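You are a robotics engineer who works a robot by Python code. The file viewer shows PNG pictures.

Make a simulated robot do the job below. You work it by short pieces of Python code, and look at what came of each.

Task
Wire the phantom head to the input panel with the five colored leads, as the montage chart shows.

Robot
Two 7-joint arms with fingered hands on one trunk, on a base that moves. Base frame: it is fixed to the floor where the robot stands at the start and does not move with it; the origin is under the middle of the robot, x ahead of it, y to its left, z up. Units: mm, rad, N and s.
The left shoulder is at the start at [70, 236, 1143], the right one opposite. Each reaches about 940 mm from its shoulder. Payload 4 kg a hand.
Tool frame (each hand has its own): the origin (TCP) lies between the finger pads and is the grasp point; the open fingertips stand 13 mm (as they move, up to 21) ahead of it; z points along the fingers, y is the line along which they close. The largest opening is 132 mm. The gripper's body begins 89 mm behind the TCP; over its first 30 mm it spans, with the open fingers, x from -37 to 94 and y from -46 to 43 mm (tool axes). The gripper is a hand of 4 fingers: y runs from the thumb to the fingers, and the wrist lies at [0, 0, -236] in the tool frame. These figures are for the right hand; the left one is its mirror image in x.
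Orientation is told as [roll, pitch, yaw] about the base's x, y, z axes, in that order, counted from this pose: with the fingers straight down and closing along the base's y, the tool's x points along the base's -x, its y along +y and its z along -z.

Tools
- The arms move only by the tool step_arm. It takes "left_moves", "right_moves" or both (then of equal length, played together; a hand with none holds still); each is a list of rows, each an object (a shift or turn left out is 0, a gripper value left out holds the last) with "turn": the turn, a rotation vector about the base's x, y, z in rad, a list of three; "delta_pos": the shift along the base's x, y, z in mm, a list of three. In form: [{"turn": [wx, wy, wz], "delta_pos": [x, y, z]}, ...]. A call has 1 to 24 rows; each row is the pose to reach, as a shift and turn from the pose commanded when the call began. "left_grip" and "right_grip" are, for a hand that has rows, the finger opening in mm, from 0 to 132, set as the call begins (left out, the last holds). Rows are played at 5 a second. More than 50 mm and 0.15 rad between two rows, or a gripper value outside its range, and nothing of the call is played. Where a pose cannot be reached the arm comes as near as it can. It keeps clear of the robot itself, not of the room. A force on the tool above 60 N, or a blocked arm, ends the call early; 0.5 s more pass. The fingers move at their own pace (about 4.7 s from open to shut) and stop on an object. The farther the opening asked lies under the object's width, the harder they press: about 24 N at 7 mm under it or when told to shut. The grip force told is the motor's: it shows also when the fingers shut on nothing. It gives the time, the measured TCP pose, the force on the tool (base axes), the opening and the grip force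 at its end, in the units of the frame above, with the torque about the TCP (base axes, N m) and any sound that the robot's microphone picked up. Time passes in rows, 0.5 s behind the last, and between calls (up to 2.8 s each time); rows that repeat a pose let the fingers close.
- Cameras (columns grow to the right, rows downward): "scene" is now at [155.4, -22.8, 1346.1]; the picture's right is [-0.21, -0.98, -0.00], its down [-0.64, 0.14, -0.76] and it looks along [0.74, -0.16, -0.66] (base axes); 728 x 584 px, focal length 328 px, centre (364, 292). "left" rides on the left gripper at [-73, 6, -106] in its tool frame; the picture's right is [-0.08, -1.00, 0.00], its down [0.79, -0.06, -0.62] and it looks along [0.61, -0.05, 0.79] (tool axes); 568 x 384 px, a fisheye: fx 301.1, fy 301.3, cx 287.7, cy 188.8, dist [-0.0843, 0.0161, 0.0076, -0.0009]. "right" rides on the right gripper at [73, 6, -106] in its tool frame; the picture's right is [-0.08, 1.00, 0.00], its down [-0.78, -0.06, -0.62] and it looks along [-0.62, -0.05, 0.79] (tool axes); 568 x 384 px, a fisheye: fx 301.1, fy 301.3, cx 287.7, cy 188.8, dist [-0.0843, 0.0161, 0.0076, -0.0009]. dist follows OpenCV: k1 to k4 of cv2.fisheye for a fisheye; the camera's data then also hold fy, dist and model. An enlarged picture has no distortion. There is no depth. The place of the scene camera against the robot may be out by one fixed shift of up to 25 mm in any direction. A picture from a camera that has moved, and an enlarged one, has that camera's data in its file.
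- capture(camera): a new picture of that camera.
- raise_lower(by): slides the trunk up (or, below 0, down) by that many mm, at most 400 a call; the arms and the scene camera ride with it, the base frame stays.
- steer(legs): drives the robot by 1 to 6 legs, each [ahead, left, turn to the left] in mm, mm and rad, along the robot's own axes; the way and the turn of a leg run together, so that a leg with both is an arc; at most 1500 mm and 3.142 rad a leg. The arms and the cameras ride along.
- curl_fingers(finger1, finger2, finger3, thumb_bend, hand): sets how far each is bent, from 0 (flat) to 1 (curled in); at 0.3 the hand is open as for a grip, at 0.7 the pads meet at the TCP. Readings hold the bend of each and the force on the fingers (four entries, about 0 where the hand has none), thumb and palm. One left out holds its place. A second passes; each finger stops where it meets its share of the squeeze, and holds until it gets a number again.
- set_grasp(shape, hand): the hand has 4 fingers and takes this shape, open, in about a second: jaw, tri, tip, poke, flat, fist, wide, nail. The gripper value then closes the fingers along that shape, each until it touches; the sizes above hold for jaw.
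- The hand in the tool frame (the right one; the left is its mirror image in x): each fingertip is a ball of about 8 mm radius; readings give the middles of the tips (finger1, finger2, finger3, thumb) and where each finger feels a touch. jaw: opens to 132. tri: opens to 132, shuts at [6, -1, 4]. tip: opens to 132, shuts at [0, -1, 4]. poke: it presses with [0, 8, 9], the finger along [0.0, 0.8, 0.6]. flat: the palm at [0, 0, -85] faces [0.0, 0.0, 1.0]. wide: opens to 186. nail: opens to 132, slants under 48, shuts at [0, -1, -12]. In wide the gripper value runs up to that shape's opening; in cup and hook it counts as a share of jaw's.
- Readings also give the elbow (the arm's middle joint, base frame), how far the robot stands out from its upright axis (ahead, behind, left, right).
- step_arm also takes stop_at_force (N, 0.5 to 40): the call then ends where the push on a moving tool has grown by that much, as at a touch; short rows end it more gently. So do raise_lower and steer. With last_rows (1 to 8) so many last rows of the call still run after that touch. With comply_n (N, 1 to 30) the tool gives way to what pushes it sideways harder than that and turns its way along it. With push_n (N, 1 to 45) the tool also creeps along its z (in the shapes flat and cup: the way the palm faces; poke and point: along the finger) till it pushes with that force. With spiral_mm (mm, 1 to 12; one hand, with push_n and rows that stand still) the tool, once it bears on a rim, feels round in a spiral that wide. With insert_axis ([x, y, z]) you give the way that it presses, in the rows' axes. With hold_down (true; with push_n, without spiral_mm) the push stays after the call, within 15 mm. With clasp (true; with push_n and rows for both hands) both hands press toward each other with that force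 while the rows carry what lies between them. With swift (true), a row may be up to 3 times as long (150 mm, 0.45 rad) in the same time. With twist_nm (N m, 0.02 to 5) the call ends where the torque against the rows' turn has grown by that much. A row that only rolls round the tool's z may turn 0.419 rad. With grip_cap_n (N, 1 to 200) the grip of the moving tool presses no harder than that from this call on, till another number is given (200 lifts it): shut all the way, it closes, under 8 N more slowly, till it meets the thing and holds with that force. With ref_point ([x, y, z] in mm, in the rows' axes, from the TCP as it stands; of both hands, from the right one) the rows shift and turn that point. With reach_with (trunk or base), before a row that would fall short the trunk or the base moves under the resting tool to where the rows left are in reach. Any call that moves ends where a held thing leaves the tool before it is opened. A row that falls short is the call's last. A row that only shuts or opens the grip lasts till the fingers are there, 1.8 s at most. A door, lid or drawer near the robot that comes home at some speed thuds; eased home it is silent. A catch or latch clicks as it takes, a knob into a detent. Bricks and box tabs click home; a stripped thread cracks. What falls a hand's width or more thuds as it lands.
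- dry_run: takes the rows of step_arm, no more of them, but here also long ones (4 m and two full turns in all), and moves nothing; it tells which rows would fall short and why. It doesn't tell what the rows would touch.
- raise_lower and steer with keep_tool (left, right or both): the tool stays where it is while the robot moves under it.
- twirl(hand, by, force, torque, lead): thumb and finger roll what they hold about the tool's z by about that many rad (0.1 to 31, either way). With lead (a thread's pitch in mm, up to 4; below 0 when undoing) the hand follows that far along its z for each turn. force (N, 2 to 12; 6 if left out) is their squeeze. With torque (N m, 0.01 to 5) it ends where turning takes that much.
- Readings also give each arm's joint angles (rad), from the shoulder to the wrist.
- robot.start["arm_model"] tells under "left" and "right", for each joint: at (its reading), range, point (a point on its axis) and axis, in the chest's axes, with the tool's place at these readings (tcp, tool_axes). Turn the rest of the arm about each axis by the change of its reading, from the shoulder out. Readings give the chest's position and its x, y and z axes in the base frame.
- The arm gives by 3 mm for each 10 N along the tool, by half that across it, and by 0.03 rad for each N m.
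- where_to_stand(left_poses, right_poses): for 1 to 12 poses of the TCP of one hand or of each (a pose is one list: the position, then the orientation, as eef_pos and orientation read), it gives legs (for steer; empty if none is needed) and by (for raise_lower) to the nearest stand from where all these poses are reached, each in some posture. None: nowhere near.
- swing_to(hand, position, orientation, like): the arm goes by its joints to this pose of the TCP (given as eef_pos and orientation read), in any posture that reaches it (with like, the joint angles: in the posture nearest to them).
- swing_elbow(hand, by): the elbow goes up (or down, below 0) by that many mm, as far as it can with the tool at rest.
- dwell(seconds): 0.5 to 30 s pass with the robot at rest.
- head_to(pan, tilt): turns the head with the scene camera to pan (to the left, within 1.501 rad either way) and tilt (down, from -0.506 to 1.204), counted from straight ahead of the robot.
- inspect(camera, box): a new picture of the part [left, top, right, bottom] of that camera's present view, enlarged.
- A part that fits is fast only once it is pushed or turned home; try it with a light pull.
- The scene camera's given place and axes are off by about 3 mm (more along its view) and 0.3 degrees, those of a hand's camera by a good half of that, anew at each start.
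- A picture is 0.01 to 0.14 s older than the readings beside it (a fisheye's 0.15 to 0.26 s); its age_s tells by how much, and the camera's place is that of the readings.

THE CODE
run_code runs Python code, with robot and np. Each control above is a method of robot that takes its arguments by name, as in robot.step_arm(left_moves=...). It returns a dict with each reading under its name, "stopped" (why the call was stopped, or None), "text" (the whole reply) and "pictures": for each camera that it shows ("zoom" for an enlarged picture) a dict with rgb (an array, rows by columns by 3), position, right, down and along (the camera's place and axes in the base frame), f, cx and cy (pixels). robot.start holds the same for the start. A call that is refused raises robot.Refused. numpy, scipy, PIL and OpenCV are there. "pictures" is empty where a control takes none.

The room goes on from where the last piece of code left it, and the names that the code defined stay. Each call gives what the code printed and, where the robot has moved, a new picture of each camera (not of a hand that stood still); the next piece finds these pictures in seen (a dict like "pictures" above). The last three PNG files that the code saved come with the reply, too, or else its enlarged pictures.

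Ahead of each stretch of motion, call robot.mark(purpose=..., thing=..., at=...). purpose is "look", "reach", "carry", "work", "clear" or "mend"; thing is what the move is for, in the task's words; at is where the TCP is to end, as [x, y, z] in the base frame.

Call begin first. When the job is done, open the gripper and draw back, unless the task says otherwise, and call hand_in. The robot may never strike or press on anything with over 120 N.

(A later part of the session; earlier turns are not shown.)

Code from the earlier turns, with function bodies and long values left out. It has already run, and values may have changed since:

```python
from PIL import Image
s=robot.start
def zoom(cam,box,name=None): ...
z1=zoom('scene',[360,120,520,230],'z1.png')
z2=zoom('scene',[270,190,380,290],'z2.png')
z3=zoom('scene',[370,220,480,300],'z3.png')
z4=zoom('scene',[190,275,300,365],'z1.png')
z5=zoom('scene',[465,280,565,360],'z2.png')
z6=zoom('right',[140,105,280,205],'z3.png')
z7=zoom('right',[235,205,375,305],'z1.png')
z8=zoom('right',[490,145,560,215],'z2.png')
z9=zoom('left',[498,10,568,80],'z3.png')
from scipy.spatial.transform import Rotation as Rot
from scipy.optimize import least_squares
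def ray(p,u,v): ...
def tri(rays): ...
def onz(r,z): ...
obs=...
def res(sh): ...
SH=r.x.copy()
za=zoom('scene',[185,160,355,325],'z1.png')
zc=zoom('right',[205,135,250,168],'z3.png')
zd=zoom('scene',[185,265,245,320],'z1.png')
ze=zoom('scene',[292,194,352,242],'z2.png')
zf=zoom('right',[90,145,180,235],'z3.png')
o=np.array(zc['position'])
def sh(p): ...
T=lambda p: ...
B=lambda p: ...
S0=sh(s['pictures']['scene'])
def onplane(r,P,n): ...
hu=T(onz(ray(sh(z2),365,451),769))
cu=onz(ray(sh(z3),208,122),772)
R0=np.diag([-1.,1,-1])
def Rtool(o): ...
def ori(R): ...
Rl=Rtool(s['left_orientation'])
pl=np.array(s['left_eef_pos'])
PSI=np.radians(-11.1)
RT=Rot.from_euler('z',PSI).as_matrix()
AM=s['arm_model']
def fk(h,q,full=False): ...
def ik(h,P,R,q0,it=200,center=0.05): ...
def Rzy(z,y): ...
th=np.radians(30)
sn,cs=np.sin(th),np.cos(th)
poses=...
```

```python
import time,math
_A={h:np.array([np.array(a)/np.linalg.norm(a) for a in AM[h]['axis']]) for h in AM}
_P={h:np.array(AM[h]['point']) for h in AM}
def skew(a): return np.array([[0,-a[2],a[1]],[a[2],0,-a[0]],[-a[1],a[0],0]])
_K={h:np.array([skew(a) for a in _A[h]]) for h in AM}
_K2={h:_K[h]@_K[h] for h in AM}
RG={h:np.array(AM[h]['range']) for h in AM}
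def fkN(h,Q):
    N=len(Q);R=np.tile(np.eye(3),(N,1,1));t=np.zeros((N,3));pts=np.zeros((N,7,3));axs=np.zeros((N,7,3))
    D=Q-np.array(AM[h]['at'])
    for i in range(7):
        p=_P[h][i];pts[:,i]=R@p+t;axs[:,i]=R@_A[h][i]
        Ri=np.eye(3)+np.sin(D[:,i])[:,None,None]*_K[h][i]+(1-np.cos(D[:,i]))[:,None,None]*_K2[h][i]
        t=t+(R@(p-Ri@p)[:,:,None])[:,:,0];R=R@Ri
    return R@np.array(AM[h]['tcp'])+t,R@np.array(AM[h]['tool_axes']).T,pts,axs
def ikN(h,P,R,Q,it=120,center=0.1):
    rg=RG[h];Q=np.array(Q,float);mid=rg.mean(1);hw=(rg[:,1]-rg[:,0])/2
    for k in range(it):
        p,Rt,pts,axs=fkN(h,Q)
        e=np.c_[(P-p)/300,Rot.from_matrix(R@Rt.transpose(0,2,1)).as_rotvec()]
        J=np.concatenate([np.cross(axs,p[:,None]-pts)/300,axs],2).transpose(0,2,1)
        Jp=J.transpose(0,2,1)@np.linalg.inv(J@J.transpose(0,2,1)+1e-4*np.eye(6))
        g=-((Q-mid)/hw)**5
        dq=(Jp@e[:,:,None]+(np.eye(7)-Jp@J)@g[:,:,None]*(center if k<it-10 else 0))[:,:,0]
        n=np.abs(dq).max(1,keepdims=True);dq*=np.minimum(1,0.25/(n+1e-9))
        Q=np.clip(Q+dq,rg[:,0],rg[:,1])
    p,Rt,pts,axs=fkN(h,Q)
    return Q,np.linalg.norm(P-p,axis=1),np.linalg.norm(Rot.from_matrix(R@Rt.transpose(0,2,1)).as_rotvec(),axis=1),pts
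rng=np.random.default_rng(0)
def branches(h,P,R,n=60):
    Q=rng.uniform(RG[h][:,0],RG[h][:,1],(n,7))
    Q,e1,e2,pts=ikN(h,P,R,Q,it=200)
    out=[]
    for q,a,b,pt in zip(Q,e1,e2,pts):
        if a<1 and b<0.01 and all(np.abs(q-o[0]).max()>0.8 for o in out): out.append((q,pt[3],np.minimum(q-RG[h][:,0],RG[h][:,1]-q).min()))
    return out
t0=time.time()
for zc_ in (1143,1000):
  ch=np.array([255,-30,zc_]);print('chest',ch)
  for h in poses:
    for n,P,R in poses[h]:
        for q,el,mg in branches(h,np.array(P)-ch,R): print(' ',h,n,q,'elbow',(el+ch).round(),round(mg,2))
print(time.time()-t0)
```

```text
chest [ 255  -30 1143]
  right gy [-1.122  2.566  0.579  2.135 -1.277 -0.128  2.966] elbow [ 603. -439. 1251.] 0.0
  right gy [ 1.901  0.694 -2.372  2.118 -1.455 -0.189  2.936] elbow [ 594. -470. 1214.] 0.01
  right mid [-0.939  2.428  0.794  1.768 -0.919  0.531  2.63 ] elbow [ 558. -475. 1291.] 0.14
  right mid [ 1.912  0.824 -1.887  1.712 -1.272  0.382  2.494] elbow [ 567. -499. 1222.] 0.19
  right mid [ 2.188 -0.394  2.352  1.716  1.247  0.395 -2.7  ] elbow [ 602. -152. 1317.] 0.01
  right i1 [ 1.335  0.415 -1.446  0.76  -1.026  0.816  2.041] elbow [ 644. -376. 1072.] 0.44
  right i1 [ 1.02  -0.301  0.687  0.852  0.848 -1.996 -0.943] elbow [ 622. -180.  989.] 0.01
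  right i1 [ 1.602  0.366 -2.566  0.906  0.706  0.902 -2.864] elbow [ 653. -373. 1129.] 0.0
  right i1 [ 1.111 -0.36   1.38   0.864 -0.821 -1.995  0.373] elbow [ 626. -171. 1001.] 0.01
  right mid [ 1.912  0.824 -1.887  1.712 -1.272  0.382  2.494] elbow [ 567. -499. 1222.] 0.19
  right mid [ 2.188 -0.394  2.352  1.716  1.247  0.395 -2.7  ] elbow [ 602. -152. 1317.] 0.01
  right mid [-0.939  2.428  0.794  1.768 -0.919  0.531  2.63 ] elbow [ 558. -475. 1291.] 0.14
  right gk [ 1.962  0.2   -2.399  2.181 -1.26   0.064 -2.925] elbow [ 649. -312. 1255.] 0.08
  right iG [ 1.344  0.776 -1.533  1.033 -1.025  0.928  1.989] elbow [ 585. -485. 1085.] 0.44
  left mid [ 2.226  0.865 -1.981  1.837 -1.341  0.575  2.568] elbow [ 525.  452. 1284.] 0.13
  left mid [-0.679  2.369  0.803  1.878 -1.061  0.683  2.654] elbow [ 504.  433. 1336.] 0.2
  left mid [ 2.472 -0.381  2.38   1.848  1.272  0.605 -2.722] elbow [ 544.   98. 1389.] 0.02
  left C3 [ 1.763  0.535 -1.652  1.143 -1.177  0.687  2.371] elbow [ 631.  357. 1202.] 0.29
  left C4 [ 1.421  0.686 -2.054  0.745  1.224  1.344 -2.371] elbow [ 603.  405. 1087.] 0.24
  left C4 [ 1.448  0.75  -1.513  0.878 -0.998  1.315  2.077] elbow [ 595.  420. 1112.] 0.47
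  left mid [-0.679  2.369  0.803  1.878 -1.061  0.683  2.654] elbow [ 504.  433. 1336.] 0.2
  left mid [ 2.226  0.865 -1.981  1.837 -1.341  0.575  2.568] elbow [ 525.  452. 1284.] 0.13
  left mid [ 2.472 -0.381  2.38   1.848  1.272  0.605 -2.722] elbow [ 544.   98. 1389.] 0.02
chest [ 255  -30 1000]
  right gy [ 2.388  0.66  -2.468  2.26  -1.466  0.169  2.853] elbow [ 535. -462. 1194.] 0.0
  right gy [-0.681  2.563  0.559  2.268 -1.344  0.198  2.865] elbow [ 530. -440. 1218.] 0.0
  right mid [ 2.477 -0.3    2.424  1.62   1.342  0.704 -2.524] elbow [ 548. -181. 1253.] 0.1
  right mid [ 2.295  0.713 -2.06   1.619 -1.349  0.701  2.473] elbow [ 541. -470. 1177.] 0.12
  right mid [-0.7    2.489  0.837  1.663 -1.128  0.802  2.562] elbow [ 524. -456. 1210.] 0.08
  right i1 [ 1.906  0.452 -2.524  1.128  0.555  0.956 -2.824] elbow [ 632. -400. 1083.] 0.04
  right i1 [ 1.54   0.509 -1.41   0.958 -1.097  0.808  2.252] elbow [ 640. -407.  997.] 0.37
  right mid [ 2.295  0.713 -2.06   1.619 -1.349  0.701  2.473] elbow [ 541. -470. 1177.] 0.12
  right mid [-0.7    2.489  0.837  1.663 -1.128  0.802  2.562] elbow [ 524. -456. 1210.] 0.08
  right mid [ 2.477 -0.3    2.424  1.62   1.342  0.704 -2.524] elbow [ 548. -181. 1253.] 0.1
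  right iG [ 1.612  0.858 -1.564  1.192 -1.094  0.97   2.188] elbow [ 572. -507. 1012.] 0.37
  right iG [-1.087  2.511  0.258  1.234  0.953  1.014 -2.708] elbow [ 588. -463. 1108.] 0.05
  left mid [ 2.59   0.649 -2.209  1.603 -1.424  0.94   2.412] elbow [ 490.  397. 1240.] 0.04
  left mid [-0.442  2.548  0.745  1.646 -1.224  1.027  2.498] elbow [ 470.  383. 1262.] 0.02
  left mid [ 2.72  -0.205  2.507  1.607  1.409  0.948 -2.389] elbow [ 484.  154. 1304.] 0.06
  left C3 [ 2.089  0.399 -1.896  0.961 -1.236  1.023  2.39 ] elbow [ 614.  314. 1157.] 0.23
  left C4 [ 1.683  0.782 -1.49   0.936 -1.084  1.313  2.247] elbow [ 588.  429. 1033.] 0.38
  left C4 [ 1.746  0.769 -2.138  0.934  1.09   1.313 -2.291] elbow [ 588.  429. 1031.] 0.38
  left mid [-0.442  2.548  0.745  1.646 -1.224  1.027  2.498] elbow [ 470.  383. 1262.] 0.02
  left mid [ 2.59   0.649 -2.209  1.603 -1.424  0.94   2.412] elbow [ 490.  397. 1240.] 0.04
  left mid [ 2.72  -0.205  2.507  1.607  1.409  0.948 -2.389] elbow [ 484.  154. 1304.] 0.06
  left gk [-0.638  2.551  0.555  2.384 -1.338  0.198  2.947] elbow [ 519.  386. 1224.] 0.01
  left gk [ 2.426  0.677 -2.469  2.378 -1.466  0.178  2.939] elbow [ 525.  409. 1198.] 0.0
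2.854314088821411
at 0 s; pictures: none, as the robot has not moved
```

```python
def Rz(a): return Rot.from_euler('z',a).as_matrix()
def slerp(Ra,Rb,t): return Rot.from_rotvec(Rot.from_matrix(Rb@Ra.T).as_rotvec()*t).as_matrix()@Ra
def evalstands(h,seq,stands,q0):
    st=np.array(stands,float);N=len(st)
    Rb=Rot.from_euler('z',st[:,3:4]).as_matrix().transpose(0,2,1)
    Q=np.tile(q0,(N,1));M=[];Qs=[]
    for n,P,R in seq:
        Pc=(Rb@(np.array(P)-st[:,:3])[:,:,None])[:,:,0]
        Q,e1,e2,pts=ikN(h,Pc,Rb@R,Q,it=60)
        mg=np.minimum(Q-RG[h][:,0],RG[h][:,1]-Q); mg[:,3]=np.minimum(mg[:,3],Q[:,3]-0.55)
        M.append(mg.min(1)-e1/100-e2*3);Qs.append(Q.copy())
    return np.array(M).T,np.array(Qs).transpose(1,0,2)
import itertools
RgR=Rzy([0,-sn,-cs],[1,0,0]); RgL=Rzy([0,sn,-cs],[1,0,0])
for hd in (0,25,45):
    Ri=Rz(-np.radians(hd))@Rzy([0,cs,-sn],[1,0,0]); Rm=slerp(RgR,Ri,.5)
    seq=[('gy',[661,-415,775],RgR),('m',[800,-250,900],Rm),('i1',[941,-86,840],Ri),('m',[800,-250,900],Rm),('gg',[764,-385,775],RgR),('gk',[632,-278,775],RgR),('gk',[632,-278,850],RgR),('m',[760,-250,900],Rm),('iG',[884,-228,840],Ri),('iG',[884,-228,900],Ri)]
    stands=list(itertools.product([150,200,250,290],[0,60,120,180],[1000,1070,1143],[0.19,0,-0.2]))
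    M,Qs=evalstands('right',seq,stands,AM['right']['at'])
    o=np.argsort(-M.min(1))[:5]
    print('R heading',hd)
    for i in o: print(stands[i],M[i].round(2))
    o=[i for i in np.argsort(-M.min(1)) if stands[i][3]==0][:3]
    for i in o: print(stands[i],M[i].round(2))
for hd in (0,25,45):
    Ri=Rz(np.radians(hd))@Rzy([0,-cs,-sn],[1,0,0]); Rm=slerp(RgL,Ri,.5)
    rx=lambda a:Rot.from_euler('x',a,degrees=True).as_matrix(); ry=lambda a:Rot.from_euler('y',a,degrees=True).as_matrix()
    seq=[('gy',[665,218,775],RgL),('m',[760,200,1000],Rm),('C3',[913,60,980],rx(20)@Ri),('C4',[913,175,980],rx(-20)@Ri),('F4',[855,150,970],rx(-12)@ry(-20)@Ri),('m',[760,200,1000],Rm),('gk',[630,350,775],RgL),('gg',[800,245,775],RgL)]
    stands=list(itertools.product([150,200,250,290],[-60,-120,-180,-240],[1000,1070,1143],[0.19,0,-0.2]))
    M,Qs=evalstands('left',seq,stands,[1.9,0.69,-2.3,2.1,-1.2,0.1,2.6])
    o=np.argsort(-M.min(1))[:5]
    print('L heading',hd)
    for i in o: print(stands[i],M[i].round(2))
    o=[i for i in np.argsort(-M.min(1)) if stands[i][3]==0][:3]
    for i in o: print(stands[i],M[i].round(2))
```

```text
R heading 0
(250, 120, 1000, 0.19) [ 0.27  0.27 -0.19  0.26  0.23  0.02  0.04  0.3   0.21  0.35]
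(250, 180, 1000, 0.19) [ 0.31  0.23 -0.23  0.23  0.28  0.09  0.1   0.26  0.13  0.29]
(290, 180, 1000, 0.19) [ 0.29  0.26  0.13  0.26  0.28 -0.27 -0.14  0.26  0.39  0.37]
(290, 180, 1070, 0.19) [ 0.37  0.39 -0.19  0.38  0.33  0.01 -0.28  0.38  0.14  0.36]
(250, 60, 1000, 0.19) [ 0.21  0.29 -0.21  0.29  0.16 -0.33  0.01  0.33  0.21  0.33]
(290, 60, 1000, 0) [ 0.17  0.2  -0.66  0.2   0.04 -0.45 -0.02  0.28  0.03  0.12]
(290, 120, 1000, 0) [ 0.23  0.2  -0.72  0.2   0.12  0.02  0.04  0.26  0.03  0.15]
(290, 180, 1000, 0) [ 0.28  0.18 -0.86  0.17  0.19  0.08  0.09  0.24  0.    0.14]
R heading 25
(250, 180, 1000, 0.19) [0.31 0.35 0.12 0.34 0.28 0.09 0.1  0.35 0.57 0.52]
(250, 180, 1070, 0.19) [0.36 0.4  0.09 0.4  0.33 0.13 0.09 0.41 0.47 0.58]
(200, 180, 1000, 0.19) [0.3  0.32 0.05 0.32 0.25 0.21 0.12 0.35 0.29 0.39]
(290, 180, 1000, 0) [0.28 0.32 0.03 0.32 0.19 0.08 0.09 0.35 0.3  0.37]
(250, 120, 1000, 0.19) [0.27 0.34 0.02 0.33 0.23 0.02 0.04 0.34 0.45 0.43]
(290, 180, 1000, 0) [0.28 0.32 0.03 0.32 0.19 0.08 0.09 0.35 0.3  0.37]
(290, 120, 1000, 0) [ 0.23  0.33 -0.04  0.34  0.12  0.02  0.04  0.35  0.21  0.22]
(290, 180, 1070, 0) [ 0.32  0.42 -0.08  0.41  0.23  0.12  0.07  0.41  0.12  0.28]
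R heading 45
(250, 180, 1070, 0.19) [0.36 0.39 0.39 0.38 0.33 0.13 0.09 0.39 0.18 0.21]
(290, 180, 1143, 0.19) [0.36 0.45 0.17 0.45 0.37 0.12 0.01 0.42 0.2  0.23]
(250, 180, 1143, 0.19) [ 0.33  0.43  0.53 -0.05  0.3   0.21  0.13  0.46  0.17  0.18]
(250, 180, 1000, 0.19) [ 0.31  0.34 -0.14  0.32  0.28  0.09  0.1   0.34  0.18  0.21]
(200, 180, 1000, 0.19) [ 0.3   0.34 -0.21  0.31  0.25  0.21  0.12  0.34  0.2   0.25]
(290, 180, 1000, 0) [ 0.28  0.35 -0.31  0.32  0.19  0.08  0.09  0.35  0.15  0.12]
(290, 180, 1070, 0) [ 0.32  0.41 -0.39  0.38  0.23  0.12  0.07  0.4   0.14  0.16]
(250, 180, 1000, 0) [ 0.27  0.35 -0.72  0.34  0.15  0.14  0.08  0.35  0.05  0.05]
L heading 0
(290, -120, 1000, 0.19) [ 0.04  0.07  0.32  0.14  0.47  0.07 -0.    0.05]
(250, -60, 1000, 0.19) [ 0.04  0.12  0.07 -0.02  0.47  0.12  0.04  0.03]
(250, -60, 1070, 0.19) [-0.04  0.15  0.14 -0.02  0.51  0.15  0.05  0.03]
(290, -120, 1070, 0.19) [-0.06  0.1   0.29  0.14  0.52  0.1  -0.    0.05]
(200, -60, 1000, 0) [ 0.06  0.05  0.04 -0.07  0.48  0.05 -0.   -0.  ]
(200, -60, 1000, 0) [ 0.06  0.05  0.04 -0.07  0.48  0.05 -0.   -0.  ]
(200, -60, 1070, 0) [ 0.01  0.08  0.1  -0.07  0.54  0.08 -0.    0.01]
(250, -120, 1143, 0) [-0.09  0.04  0.28  0.1   0.61  0.04 -0.02  0.02]
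L heading 25
(250, -60, 1000, 0.19) [0.04 0.11 0.24 0.33 0.47 0.11 0.04 0.03]
(250, -120, 1143, 0.19) [0.07 0.16 0.35 0.38 0.6  0.15 0.02 0.03]
(250, -120, 1070, 0.19) [0.08 0.12 0.3  0.36 0.55 0.12 0.01 0.03]
(250, -180, 1143, 0.19) [0.05 0.13 0.36 0.12 0.55 0.12 0.01 0.04]
(200, -60, 1143, 0) [ 0.    0.13  0.34  0.43  0.64  0.12 -0.    0.01]
(200, -60, 1143, 0) [ 0.    0.13  0.34  0.43  0.64  0.12 -0.    0.01]
(200, -60, 1070, 0) [ 0.01  0.08  0.28  0.39  0.57  0.08 -0.    0.01]
(200, -60, 1000, 0) [ 0.06  0.04  0.23  0.33  0.5   0.04 -0.   -0.  ]
L heading 45
(200, -240, 1143, 0.19) [0.05 0.13 0.42 0.04 0.55 0.12 0.04 0.03]
(250, -120, 1143, 0.19) [0.07 0.16 0.15 0.39 0.59 0.15 0.02 0.03]
(200, -180, 1143, 0.19) [0.05 0.15 0.35 0.36 0.57 0.14 0.03 0.01]
(250, -240, 1143, 0.19) [0.04 0.1  0.3  0.38 0.6  0.09 0.01 0.05]
(250, -120, 1070, 0.19) [0.08 0.12 0.05 0.26 0.49 0.11 0.01 0.03]
(200, -60, 1143, 0) [ 0.    0.11  0.11  0.35  0.59  0.11 -0.    0.01]
(200, -60, 1070, 0) [ 0.01  0.07  0.01  0.22  0.48  0.07 -0.    0.01]
(150, -180, 1143, 0) [ 0.02  0.09  0.35  0.31  0.59  0.07 -0.01  0.01]
at 0 s; pictures: none, as the robot has not moved
```

```python
LAST=dict(s)
def upd(r):
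    global LAST
    LAST.update({k:v for k,v in r.items() if k not in('pictures',)}); return r
def show(h,r=None):
    r=r or LAST
    print('t',r['time_s'],'stop',r['stopped'],'| T pos',T(r[h+'_eef_pos']).round(1),'ori',r[h+'_orientation'],'F(T)',T(r[h+'_force']).round(1),'tq',r[h+'_ft_torque'],'w',r[h+'_width'],'gf',r[h+'_grasp_force'])
    print('   tips',r[h+'_fingertips'],'ff',r[h+'_finger forces'],'bend',r[h+'_bend'],'q',r[h+'_joint angles'])
robot.mark(purpose='reach',thing='yellow lead, panel end',at=[743,-194,1060])
r=upd(robot.steer(legs=[[285,128,0]]))
r=upd(robot.set_grasp(shape='tip',hand='right'))
print(r['text'])
```

```text
time_s: 3.7
left_eef_pos: [768.1, 168.2, 1072.9]
left_orientation: [0.001, 0.003, -0.003]
left_force: [0.1, -0.2, 0.0]
left_ft_torque: [-0.01, 0.02, 0.0]
left_width: 131.9
left_grasp_force: 0.1
left_shape: jaw
left_bend: [0.3, 0.3, 0.3, 0.3]
left_finger forces: [0.0, 0.0, 0.0, 0.0, 0.0, 0.1]
left_fingertips: [[-22.0, 74.3, 4.8], [-0.7, 74.2, 5.2], [22.9, 73.8, 5.5], [-0.5, -76.0, 4.3]]
left_joint angles: [2.325, 0.253, -1.831, 1.663, -1.461, 0.717, -1.789]
left_elbow: [612.1, 418.6, 1372.8]
right_eef_pos: [743.4, -194.9, 1060.5]
right_orientation: [0.0, 0.002, -0.005]
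right_force: [0.0, -0.6, 0.3]
right_ft_torque: [-0.01, -0.01, -0.03]
right_width: 131.9
right_grasp_force: 0.0
right_shape: tip
right_bend: [0.01, 0.3, 0.01, 0.27]
right_finger forces: [0.0, 0.0, 0.0, 0.1, 0.1, 0.1]
right_fingertips: [[22.7, 101.7, -10.2], [-0.6, 74.1, 4.2], [-22.1, 102.0, -11.0], [-0.1, -76.4, 4.3]]
right_joint angles: [-0.314, 2.449, 0.543, 1.962, -1.237, 0.768, 0.915]
right_elbow: [464.3, -319.0, 1401.1]
trunk travel left (down, up): [-622.0, 318.0]
robot x, y, heading: [285.1, 127.7, -0.005]
stands out: [584.0, 288.0, 359.0, 530.0]
chest position: [288.1, 127.1, 1141.8]
chest axes: [[1.0, -0.0032, -0.0032], [0.0032, 1.0, 0.001], [0.0032, -0.001, 1.0]]
head pan, tilt: [-0.209, 0.712]
at 4 s; pictures: scene, right, left
```

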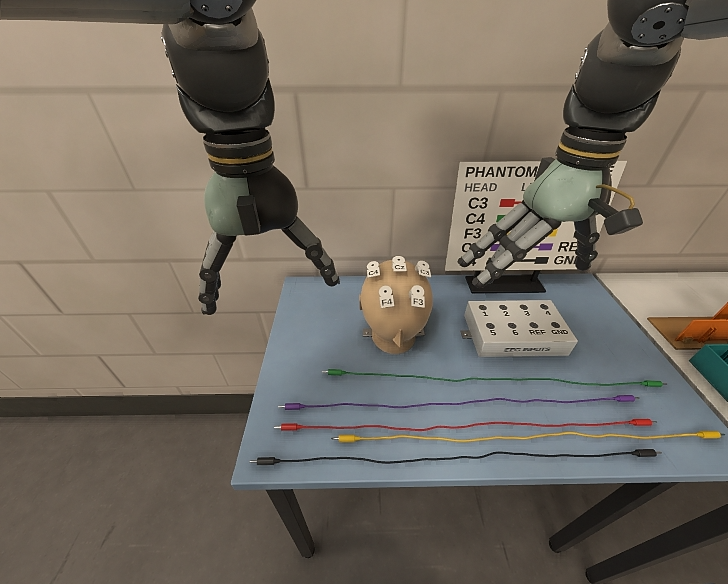

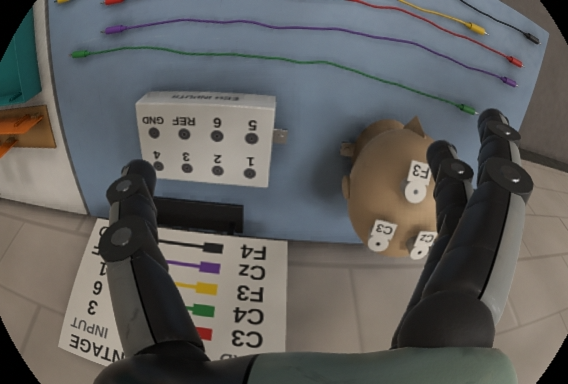

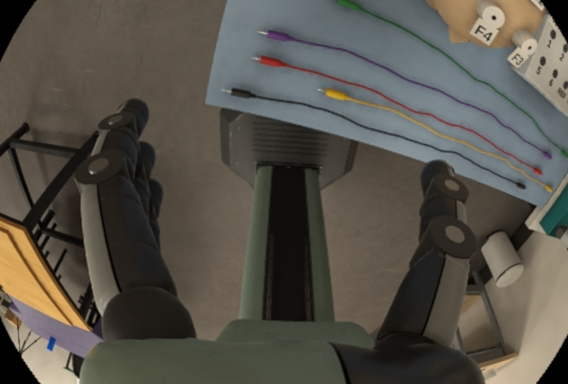

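```python
def zoom(cam,box,name=None):
    r=robot.inspect(camera=cam,box=[int(round(b)) for b in box])
    p=r['pictures']['zoom']; p['cam']=cam; p['t']=LAST['time_s']
    for h in('left','right'):
        p[h+'_P']=np.array(LAST[h+'_eef_pos']); p[h+'_R']=Rtool(LAST[h+'_orientation'])
    if name: Image.fromarray(p['rgb']).save(name)
    return p
for z,c in [(z1,'scene'),(z2,'scene'),(z3,'scene'),(z4,'scene'),(z5,'scene'),(ze,'scene'),(z6,'right'),(z7,'right'),(z8,'right'),(zc,'right'),(z9,'left')]: z['cam']=c; z['t']=0
a1=zoom('scene',[360,250,440,314],'z1.png')
a2=zoom('right',[355,165,450,260],'z2.png')
a3=zoom('left',[470,0,545,70],'z3.png')
```

```text
at 4 s; pictures: z1.png, z2.png, z3.png
```

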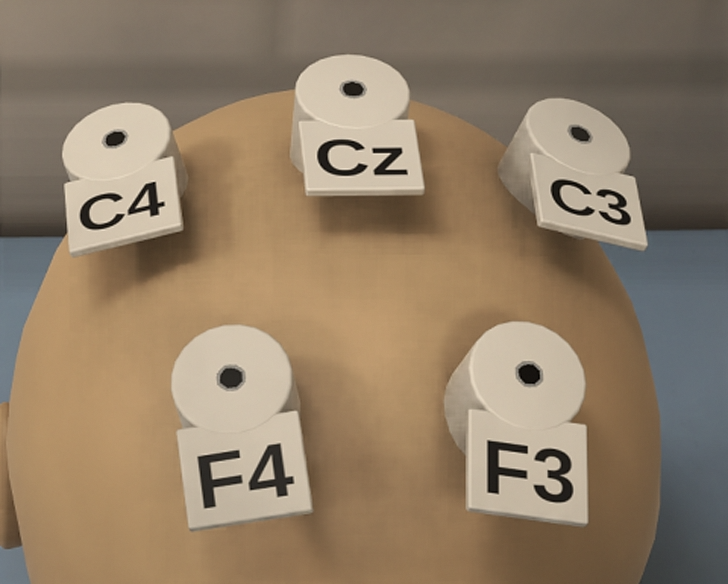

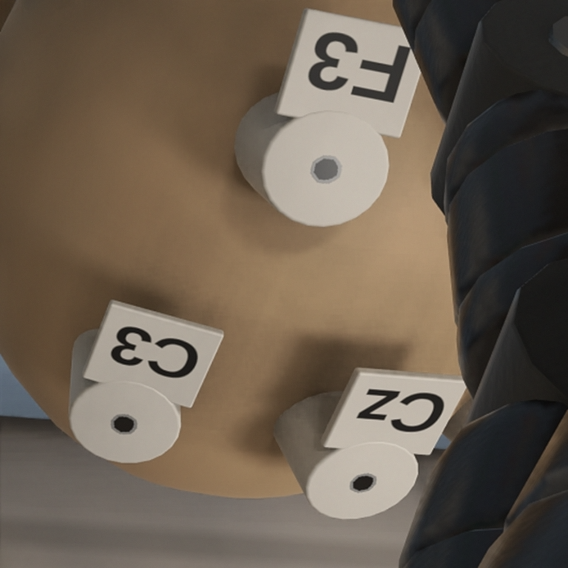

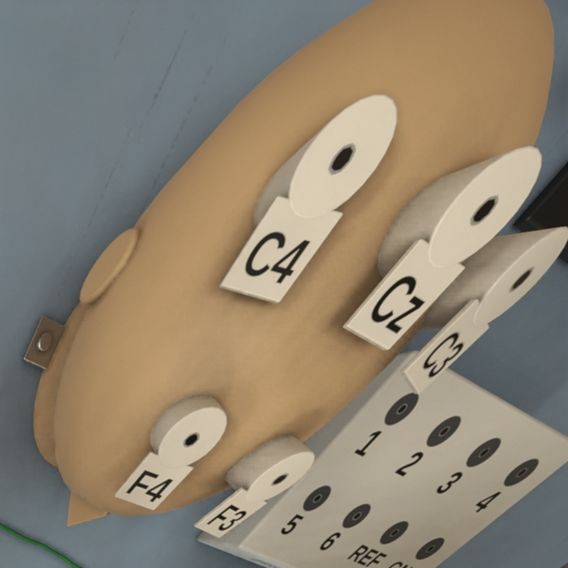

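```python
a4=zoom('scene',[468,285,573,365],'z1.png')
a5=zoom('right',[140,90,270,200],'z2.png')
a6=zoom('scene',[605,370,728,468],'z3.png')
```

```text
at 4 s; pictures: z1.png, z2.png, z3.png
```

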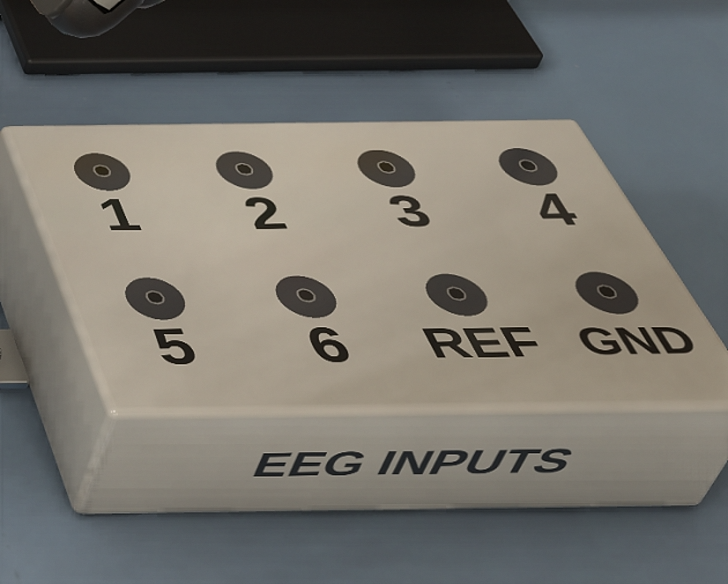

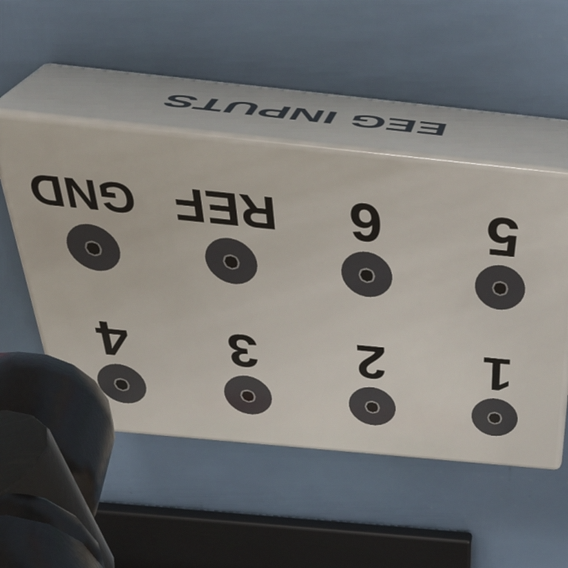

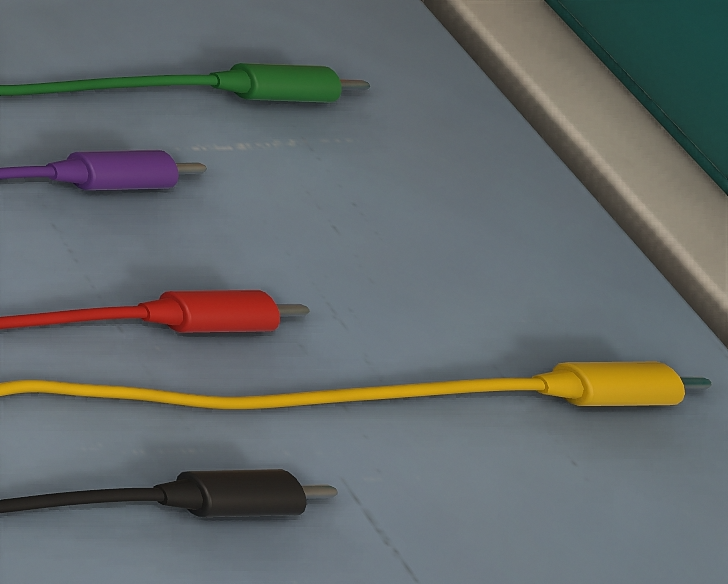

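```python
a7=zoom('scene',[240,362,375,470],'z1.png')
a8=zoom('right',[450,15,548,120],'z2.png')
a9=zoom('left',[215,0,365,115],'z3.png')
```

```text
at 4 s; pictures: z1.png, z2.png, z3.png
```

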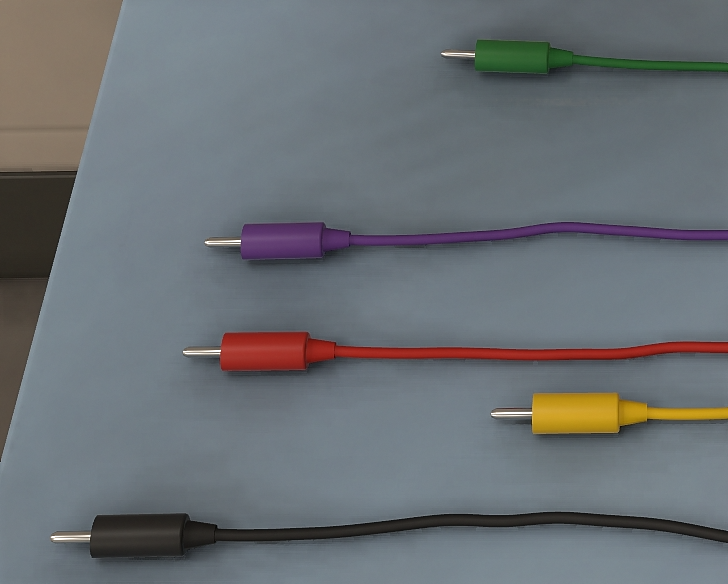

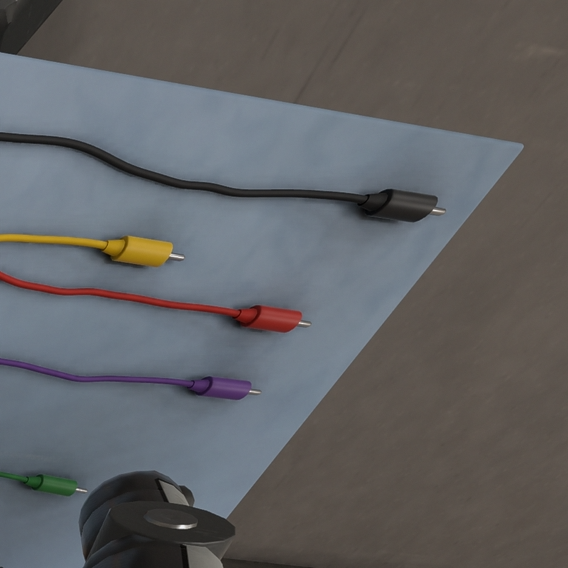

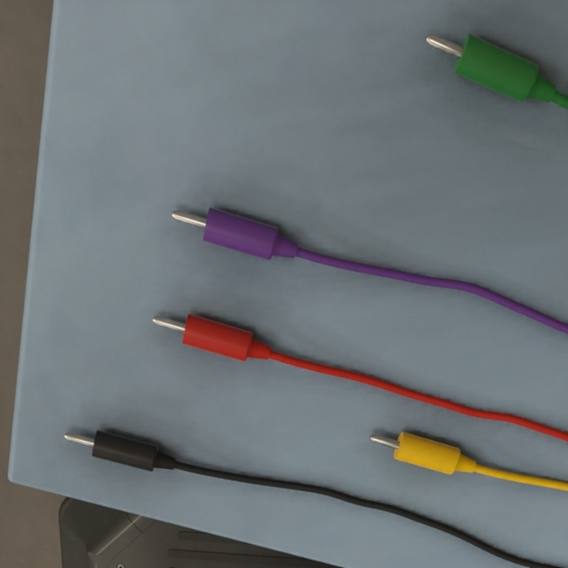

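```python
def add(k,*o): obs.setdefault(k,[]).extend(o)
add('p1',(a4,102.3,171.5),(a5,495,417),(a3,401.5,409)); add('p2',(a4,244.3,170),(a5,372.3,406.5),(a3,444,431)); add('p3',(a4,386.3,168.3),(a5,248,395.5),(a3,484,452)); add('p4',(a4,528,166.7),(a5,122,384.3),(a3,521.5,472))
add('p5',(a4,155,297.7),(a5,500,288),(a3,317,498)); add('p6',(a4,306,296),(a5,366.7,275),(a3,357,516)); add('pREF',(a4,456.5,294),(a5,231.3,261.5),(a3,394,532.5)); add('pGND',(a4,606.7,292),(a5,93.3,248),(a3,430,548.5))
add('Cz',(ze,333,101),(a1,352.5,89),(a2,363.5,482.5),(a3,484.5,209.5)); add('C3',(ze,580,157),(a1,579.5,133),(a2,124,424),(a3,521.5,280)); add('C4',(ze,99,160),(a1,115.5,138.5),(a3,342.5,158.5))
add('F3',(ze,461,355),(a1,529.3,373.5),(a2,326,169),(a3,279,480.5)); add('F4',(ze,160,357),(a1,231,377),(a3,191.5,439.5))
add('gR',(a6,369,85)); add('pR',(a6,206,168)); add('rR',(a6,309,310)); add('yR',(a6,711,382)); add('kR',(a6,337,491))
add('gL',(z4,477,111),(a7,441,54),(a8,86.5,490.5),(a9,426,39.5)); add('pL',(a7,205,242),(a8,261,392),(a9,172,214.5)); add('rL',(a7,182.5,351.5),(a8,311.5,324),(a9,152.5,320)); add('yL',(z4,467,366),(a7,491,413),(a8,184.5,257.5),(a9,370,438.5)); add('kL',(a7,51,538),(a8,445.5,211.5),(a9,64.5,437))
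CAL={c:np.zeros(6) for c in('scene','right','left')}
def camRP(p,cal=None,ex=None):
    cal=(cal or CAL)[p['cam']].copy()
    if ex is not None: cal=cal+ex
    M=np.column_stack([p['right'],p['down'],p['along']]);U,_,V=np.linalg.svd(M);M=U@V
    return M@Rot.from_rotvec(cal[3:]).as_matrix(), np.array(p['position'])+M@cal[:3]
def cor(p,ex=None):
    M,o=camRP(p,None,ex); q=dict(p); q.update(position=o,right=M[:,0],down=M[:,1],along=M[:,2]); return q
def proj(p,X):
    d=np.atleast_2d(X)-p['position']; z=d@p['along']
    if p.get('model')=='fisheye':
        x=d@p['right'];y=d@p['down'];rr=np.hypot(x,y)+1e-9;t=np.arctan2(rr,z);k=p['dist']
        td=t*(1+k[0]*t**2+k[1]*t**4+k[2]*t**6+k[3]*t**8)
        return np.c_[p['f']*x/rr*td+p['cx'],p['fy']*y/rr*td+p['cy']].squeeze()
    return np.c_[p['f']*(d@p['right'])/z+p['cx'],p['f']*(d@p['down'])/z+p['cy']].squeeze()
def BA(verbose=True):
    global CAL,PTS,EX
    keys=list(obs); cams=['scene','right','left']
    views=sorted({(o[0]['cam'],o[0]['t']) for k in keys for o in obs[k]})
    X0=[tri([ray(cor(o[0]),o[1],o[2]) for o in obs[k]])[0] for k in keys]
    x0=np.r_[np.concatenate([CAL[c] for c in cams]),np.zeros(6*len(views)),np.ravel(X0)]
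    pics={id(o[0]):o[0] for k in keys for o in obs[k]}
    def f(x,parts=False):
        cal={c:x[6*i:6*i+6] for i,c in enumerate(cams)}; ex={v:x[18+6*i:24+6*i] for i,v in enumerate(views)}
        X=dict(zip(keys,x[18+6*len(views):].reshape(-1,3))); out=[]
        C={i:camRP(p,cal,ex[(p['cam'],p['t'])]) for i,p in pics.items()}
        for k in keys:
            for p,u,v in obs[k]:
                M,o=C[id(p)]; d=M@np.array([(u-p['cx'])/p['f'],(v-p['cy'])/p['f'],1]); d/=np.linalg.norm(d)
                e=X[k]-o; out.append((e-d*(e@d))/0.2)
        if parts: return cal,ex,X,np.array(out)*0.2
        out=list(np.ravel(out))
        out+=list(cal['scene']/np.r_[15,15,15,[0.005]*3])+list(cal['right']/np.r_[[1.5]*3,[0.003]*3])+list(cal['left']/np.r_[[1.5]*3,[0.003]*3])
        for v in views: out+=list(ex[v]/np.r_[[0.4]*3,[0.001]*3])
        for grp in ([k for k in keys if len(k)==2 and k[1] in 'LR'],['p1','p2','p3','p4','p5','p6','pREF','pGND']):
            z=np.array([X[k][2] for k in grp]); out+=list((z-z.mean())/0.2)
        return np.array(out)
    r=least_squares(f,x0,x_scale='jac')
    CAL,EX,PTS,e=f(r.x,True)
    print('rms',np.sqrt((e**2).sum(1).mean()),'max',np.linalg.norm(e,axis=1).max())
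    for c in cams: print(c,CAL[c][:3],CAL[c][3:]*1000)
    if verbose:
        for v in views: print(v,EX[v][:3],EX[v][3:]*1000)
        for k in keys: print(k,T(PTS[k]).round(2))
BA()
```

```text
rms 0.15718863284336226 max 0.48635869617112415
scene [-10.461  16.392  -5.612] [ 2.158 -2.916 -1.793]
right [-1.418 -0.949  0.796] [-1.985 -0.823  0.281]
left [-1.212  0.344 -1.398] [-1.959  0.115 -1.316]
('left', 0) [-0.143 -0.259  0.131] [ 0.187 -0.621  0.027]
('left', 3.7) [ 0.056  0.284 -0.23 ] [-0.405  0.633 -0.174]
('right', 0) [ 0.062 -0.258 -0.374] [ 0.822  0.111 -0.049]
('right', 3.7) [-0.163  0.191  0.431] [-1.043 -0.202  0.08 ]
('scene', 0) [-0.008 -0.24   0.38 ] [-0.361  0.312  0.076]
('scene', 3.7) [ 0.     0.251 -0.384] [ 0.447 -0.429 -0.147]
p1 [948.01 -85.95 809.72]
p2 [ 948.25 -134.05  809.63]
p3 [ 948.39 -182.15  809.65]
p4 [ 948.47 -230.25  809.57]
p5 [890.22 -86.01 809.55]
p6 [ 890.1  -134.08  809.78]
pREF [ 890.22 -182.11  809.58]
pGND [ 890.23 -230.19  809.61]
gR [ 766.29 -416.27  765.48]
pR [ 736.43 -340.57  765.35]
rR [ 687.33 -340.52  765.56]
yR [ 662.99 -445.12  765.35]
kR [ 633.21 -310.86  765.7 ]
kL [629.95 387.06 765.44]
rL [688.97 357.61 765.5 ]
pL [729.   357.45 765.48]
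Cz [928.09 122.35 962.29]
C3 [929.98  70.98 948.35]
C4 [930.25 173.43 948.11]
F3 [856.02  91.86 942.22]
F4 [856.68 152.33 941.76]
gL [806.84 280.56 765.4 ]
yL [666.42 253.08 765.46]
at 4 s; pictures: none, as the robot has not moved
```

```python
ZP=765.5
unit=lambda a:np.array(a,float)/np.linalg.norm(a)
relR=dict(g=[(z5,321,144),(z6,259,421),(a6,216,80)],p=[(z5,136,210),(z6,417,381),(a6,52,172)],r=[(z5,176,312),(z6,419,293),(a6,143,312)],y=[(z5,521,363),(z6,170,219),(a6,541,384)],k=[(z5,135,438),(z6,492,187),(a6,160,494)])
relL=dict(g=[(a7,573,59)],p=[(a7,350,239),(a9,297,251)],r=[(a7,335,351),(a9,271,353)],y=[(a7,647,413),(a9,476,468)],k=[(a7,216,534),(a9,175,463)])
DIR={}
for sd,rel in(('R',relR),('L',relL)):
  for k,o in rel.items():
    E=np.array([onz(ray(cor(p),u,v),ZP) for p,u,v in o]); d=T(PTS[k+sd]-E.mean(0)); d[2]=0
    DIR[k+sd]=unit(d); print(k+sd,np.linalg.norm(d).round(1),DIR[k+sd],E.std(0))
def Rins(hd): return Rz(-np.radians(hd))@Rzy([0,cs,-sn],[1,0,0])
c=T(LAST['chest position']);print(c)
stands=[(c[0],c[1],z,-PSI-0.004) for z in(980,1020,1060,1100,1142)]
for nm,g,P,hds in[('6',[766,-387,772],[890,-130,828],(0,12)),('1',[663,-416,772],[948,-82,828],(0,50)),('3',[687,-311,772],[948,-178,828],(25,45)),('REF',[736,-311,772],[890,-178,828],(10,45)),('GND',[633,-281,772],[890,-226,828],(10,30,45))]:
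  for hd in hds:
    Ri=Rins(hd);seq=[('g',g,RgR),('m',(np.array(g)+P)/2+[0,0,90],slerp(RgR,Ri,.5)),('i',np.array(P)+[0,0,30],Ri),('i',P,Ri)]
    M,Qs=evalstands('right',seq,stands,AM['right']['at'])
    print(nm,hd,'grasp',M[:,0].round(2),'ins',M[:,1:].min(1).round(2),Qs[2,-1].round(2))
```

```text
gR 50.7 [-0.05  -0.999  0.   ] [0.344 0.251 0.   ]
pR 50.9 [ 0.014 -1.     0.   ] [0.392 0.195 0.   ]
rR 51.4 [-0. -1.  0.] [0.39  0.251 0.   ]
yR 51.3 [-0.001 -1.     0.   ] [0.248 0.366 0.   ]
kR 51.0 [ 0.003 -1.     0.   ] [0.228 0.13  0.   ]
gL 51.1 [0.061 0.998 0.   ] [0. 0. 0.]
pL 51.1 [-0.017  1.     0.   ] [0.413 0.106 0.   ]
rL 51.2 [-0.007  1.     0.   ] [0.714 0.067 0.   ]
yL 51.2 [0.001 1.    0.   ] [0.376 0.226 0.   ]
kL 50.9 [-0.023  1.     0.   ] [0.854 0.263 0.   ]
[ 258.241  180.188 1141.8  ]
6 0 grasp [0.26 0.29 0.32 0.35 0.31] ins [ 0.19  0.14  0.02 -0.7  -1.76] [-1.13  1.96  0.64  1.22 -0.36  1.29  2.43]
6 12 grasp [0.26 0.29 0.32 0.35 0.31] ins [ 0.26  0.34  0.24  0.08 -0.61] [-0.92  1.82  0.48  1.42 -0.27  1.04  2.62]
1 0 grasp [0.28 0.33 0.36 0.36 0.33] ins [-0.12 -0.63 -1.31 -2.05 -2.84] [-1.15  2.1   0.75  1.09 -0.1   1.29  2.7 ]
1 50 grasp [0.28 0.33 0.36 0.36 0.33] ins [-0.4  -0.3   0.28  0.31  0.41] [ 0.18  0.94  0.2   1.78 -1.08 -0.13  2.61]
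3 25 grasp [0.22 0.25 0.27 0.29 0.32] ins [ 0.31  0.22  0.09 -0.28 -1.66] [-1.06  1.83  0.6   1.28 -0.14  0.97  2.8 ]
3 45 grasp [0.22 0.25 0.27 0.29 0.32] ins [0.33 0.36 0.39 0.41 0.43] [ 0.14  1.15  0.18  1.51 -1.05  0.23  2.45]
REF 10 grasp [0.21 0.24 0.27 0.3  0.29] ins [ 0.27  0.29  0.16 -0.08 -1.38] [-1.    1.84  0.53  1.25 -0.34  1.21  2.5 ]
REF 45 grasp [0.21 0.24 0.27 0.3  0.29] ins [0.07 0.08 0.1  0.12 0.13] [ 1.17  1.72 -1.47  1.8  -0.29  0.44  2.86]
GND 10 grasp [0.07 0.08 0.11 0.15 0.21] ins [ 0.28  0.22  0.07 -0.78 -1.61] [-1.09  1.87  0.57  1.07 -0.4   1.35  2.41]
GND 30 grasp [0.07 0.08 0.11 0.15 0.21] ins [0.34 0.37 0.41 0.44 0.47] [ 0.67  1.59 -0.9   1.42 -0.58  0.87  2.51]
GND 45 grasp [0.07 0.08 0.11 0.15 0.21] ins [0.17 0.18 0.18 0.18 0.17] [ 1.32  1.73 -1.59  1.68 -0.35  0.56  2.79]
at 4 s; pictures: none, as the robot has not moved
```

```python
from scipy.interpolate import CubicSpline,PchipInterpolator
def cur(h): return T(LAST[h+'_eef_pos']), RT.T@Rtool(LAST[h+'_orientation'])
def rows_of(h,poses,ref=None):
    P0,Rc=ref or cur(h)
    return [{'delta_pos':B(np.array(P)-P0).round(3).tolist(),'turn':B(Rot.from_matrix(R@Rc.T).as_rotvec()).round(5).tolist()} for P,R in poses]
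def dry(h,poses):
    r=robot.dry_run(**{h+'_moves':rows_of(h,poses)}); print(r['text']); return r
def bez(C,t):
    C=[np.array(c,float) for c in C]
    while len(C)>1: C=[a*(1-t)+b*t for a,b in zip(C[:-1],C[1:])]
    return C[0]
def path(h,P1,R1,ctrl=(),rw=(0,1),vmax=36,wmax=0.13,nmin=3,start=None):
    P0,Ra=start or cur(h); C=[P0,*ctrl,P1]
    ts=np.linspace(0,1,401); Ps=np.array([bez(C,t) for t in ts]); rv=Rot.from_matrix(R1@Ra.T).as_rotvec()
    fr=np.clip((ts-rw[0])/(rw[1]-rw[0]),0,1)
    c=np.r_[0,np.cumsum(((np.linalg.norm(np.diff(Ps,axis=0),axis=1)/vmax)**4+(np.diff(fr)*np.linalg.norm(rv)/wmax)**4)**.25+1e-9)]
    for n in range(nmin,200):
        w=np.minimum(1,np.minimum(np.arange(1,n+1),np.arange(n,0,-1))/3.0)
        if w.sum()>=c[-1]: break
    tt=np.interp(np.cumsum(w)/w.sum()*c[-1],c,ts)
    return [(bez(C,t),Rot.from_rotvec(rv*np.interp(t,ts,fr)).as_matrix()@Ra) for t in tt]
def play(h,poses,grip=None,ref=None,**kw):
    a={h+'_moves':rows_of(h,poses,ref)}
    if grip is not None: a[h+'_grip']=grip
    r=upd(robot.step_arm(**a,**kw)); show(h,r)
    ex={k:v for k,v in r.items() if k not in s and k!='pictures'}
    if ex: print('   ',ex)
    return r
def grasp_pose(k,back=29,tilt=30,hgt=8.0):
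    a=DIR[k];t=np.radians(tilt); y=np.cross([0,0,1],a); y=y*np.sign(y[0])
    R=Rzy(a*np.sin(t)-np.array([0,0,np.cos(t)]),y)
    C=T(PTS[k])-a*back; C[2]=ZP-5.75+hgt
    return C-R@np.array([0,-1,4.3]),R
Pg,Rg=grasp_pose('gR');print(Pg)
for hd in(10,30,45):
    Ri=Rins(hd)
    print(hd);dry('right',[(Pg+[0,0,50],Rg),(Pg,Rg),(Pg+[0,0,50],Rg),([830,-260,900],slerp(Rg,Ri,.5)),([890,-138,860],Ri),([890,-138,828],Ri)])
```

```text
[ 768.845 -385.21   771.474]
10
right hand would fall short: row 6 (row 6: joint 1, 7 at its end (1 is at the shoulder); short by 10.0 mm and 0.0 rad; another posture of the arm reaches the last pose; with reach_with the robot looks for a place from which the rows are in reach)
right fingertips at the last pose, as now bent (base frame): [[941.0, -341.0, 854.0], [916.0, -328.0, 826.0], [933.0, -362.0, 814.0], [775.0, -275.0, 827.0]]
30
every row is in reach
right fingertips at the last pose, as now bent (base frame): [[923.0, -371.0, 854.0], [904.0, -351.0, 826.0], [908.0, -389.0, 814.0], [790.0, -253.0, 827.0]]
45
every row is in reach
right fingertips at the last pose, as now bent (base frame): [[904.0, -389.0, 854.0], [890.0, -365.0, 826.0], [885.0, -402.0, 814.0], [806.0, -241.0, 827.0]]
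at 4 s; pictures: scene
```

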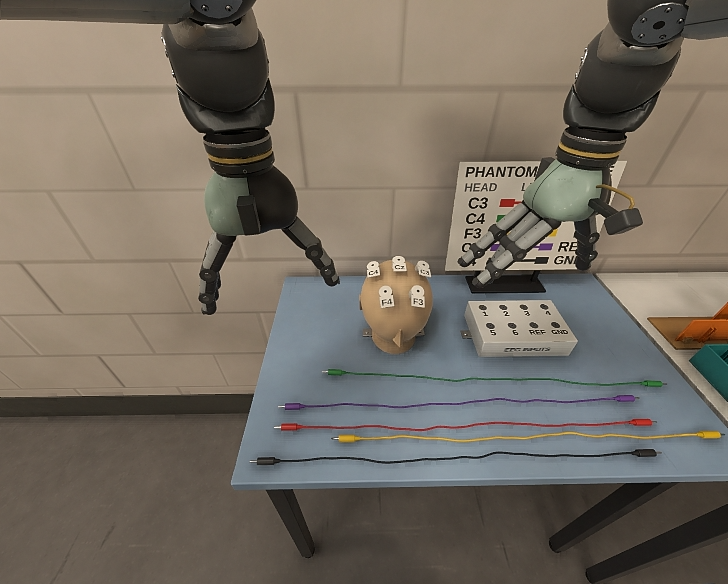

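```python
def mark(purpose,thing,P): robot.mark(purpose=purpose,thing=thing,at=B(P).round(1).tolist())
Pp=Pg+[0,0,30]
ps=path('right',Pp,Rg,ctrl=[Pp+[0,20,170]],rw=(0,0.9),wmax=0.11);print(len(ps))
dry('right',ps)
mark('reach','green lead, panel end',Pg)
r=play('right',ps,grip=22)
```

```text
21
every row is in reach
right fingertips at the last pose, as now bent (base frame): [[784.0, -525.0, 800.0], [750.0, -545.0, 798.0], [774.0, -564.0, 823.0], [604.0, -509.0, 799.0]]
t 8.4 stop None | T pos [ 766.3 -386.8  801.2] ori [-0.003, -0.522, -1.812] F(T) [-0.1 -0.2  0.4] tq [0.0, 0.01, 0.0] w 23.0 gf 0.1
   tips [[23.4, 98.6, -9.1], [0.5, 19.0, 5.6], [-23.1, 99.5, -8.8], [0.3, -21.1, 3.5]] ff [0.0, 0.0, 0.1, 0.1, 0.0, 0.1] bend [0.03, 0.63, 0.03, 0.63] q [-0.735, 2.129, 0.077, 1.733, -1.141, -0.099, 2.297]
    {"right joints allow a turn about the tool's z of": [0.698, -5.411]}
at 8 s; pictures: scene, right
```

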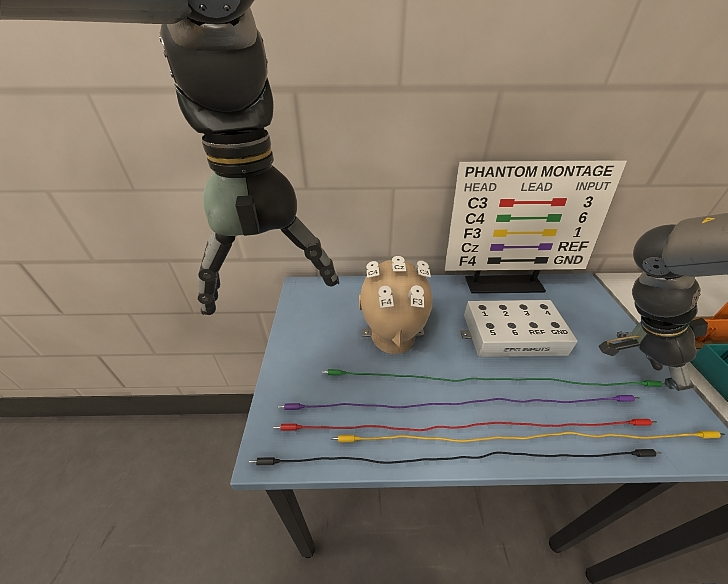

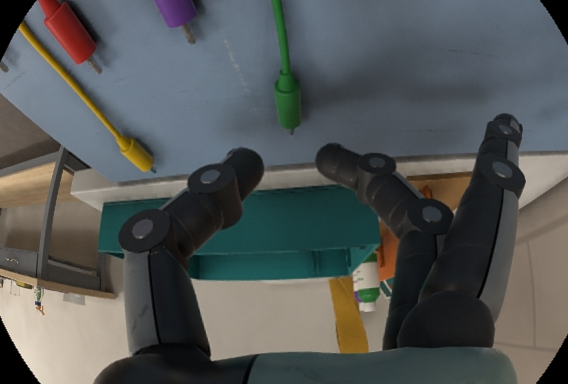

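```python
print(LAST['text'])
b1=zoom('right',[205,50,385,230],'z1.png')
b2=zoom('scene',[630,335,710,399],'z2.png')
from PIL import ImageDraw
def circle3(C,a,r,n=32):
    a=unit(a);e1=unit(np.cross(a,[0.3,0.5,0.8]));e2=np.cross(a,e1);t=np.linspace(0,2*np.pi,n+1)
    return C+r*(np.outer(np.cos(t),e1)+np.outer(np.sin(t),e2))
def overlay(p,name,plugs=(),pts=(),tips=None,circles=()):
    c=cor(p);im=Image.fromarray(p['rgb']).convert('RGB');d=ImageDraw.Draw(im)
    def dots(X,col):
        for u,v in np.atleast_2d(proj(c,X)): d.rectangle([u-.5,v-.5,u+.5,v+.5],fill=col)
    for tip,a in plugs:
        for b,rr in((0,.3),(2,1.5),(13,1.5),(13,5.75),(41,5.75),(51,2.7)): dots(circle3(tip-a*b,a,rr,24 if rr>2 else 8),(255,0,255))
    for X in pts:
        u,v=proj(c,X);d.line([u-5,v,u+5,v],fill=(0,255,255));d.line([u,v-5,u,v+5],fill=(0,255,255))
    for C,a,rr in circles: dots(circle3(C,a,rr,36),(255,0,0))
    if tips:
        for f in LAST[tips+'_fingertips']:
            X=p[tips+'_P']+p[tips+'_R']@f; dots(circle3(X,X-c['position'],8),(255,255,0))
    im.save(name)
overlay(b1,'z1.png',[(PTS['gR'],B(DIR['gR']))],tips='right');overlay(b2,'z2.png',[(PTS['gR'],B(DIR['gR']))],tips='right')
```

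```text
time_s: 8.4
left_eef_pos: [767.9, 168.2, 1073.1]
left_orientation: [0.001, 0.003, -0.003]
left_force: [0.1, -0.4, 0.5]
left_ft_torque: [-0.06, -0.02, -0.05]
left_width: 131.9
left_grasp_force: 0.0
left_shape: jaw
left_bend: [0.3, 0.3, 0.3, 0.3]
left_finger forces: [0.1, 0.0, 0.0, 0.1, 0.0, 0.0]
left_fingertips: [[-22.0, 74.3, 4.8], [-0.7, 74.2, 5.2], [22.9, 73.8, 5.5], [-0.5, -76.0, 4.3]]
left_joint angles: [2.325, 0.255, -1.831, 1.665, -1.461, 0.716, -1.789]
left_elbow: [611.4, 419.8, 1372.5]
right_eef_pos: [677.5, -527.1, 801.2]
right_orientation: [-0.003, -0.522, -1.812]
right_force: [-0.1, -0.2, 0.4]
right_ft_torque: [0.0, 0.01, 0.0]
right_width: 23.0
right_grasp_force: 0.1
right_shape: tip
right_bend: [0.03, 0.63, 0.03, 0.63]
right_finger forces: [0.0, 0.0, 0.1, 0.1, 0.0, 0.1]
right_fingertips: [[23.4, 98.6, -9.1], [0.5, 19.0, 5.6], [-23.1, 99.5, -8.8], [0.3, -21.1, 3.5]]
right_joint angles: [-0.735, 2.129, 0.077, 1.733, -1.141, -0.099, 2.297]
right_elbow: [503.5, -398.8, 1260.5]
right joints allow a turn about the tool's z of: [0.698, -5.411]
trunk travel left (down, up): [-622.0, 318.0]
robot x, y, heading: [285.1, 127.7, -0.005]
stands out: [584.0, 288.0, 359.0, 704.0]
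chest position: [289.3, 125.4, 1142.9]
chest axes: [[1.0, -0.0032, -0.0031], [0.0032, 1.0, 0.0018], [0.0031, -0.0018, 1.0]]
head pan, tilt: [-0.209, 0.712]
at 8 s; pictures: z1.png, z2.png
```

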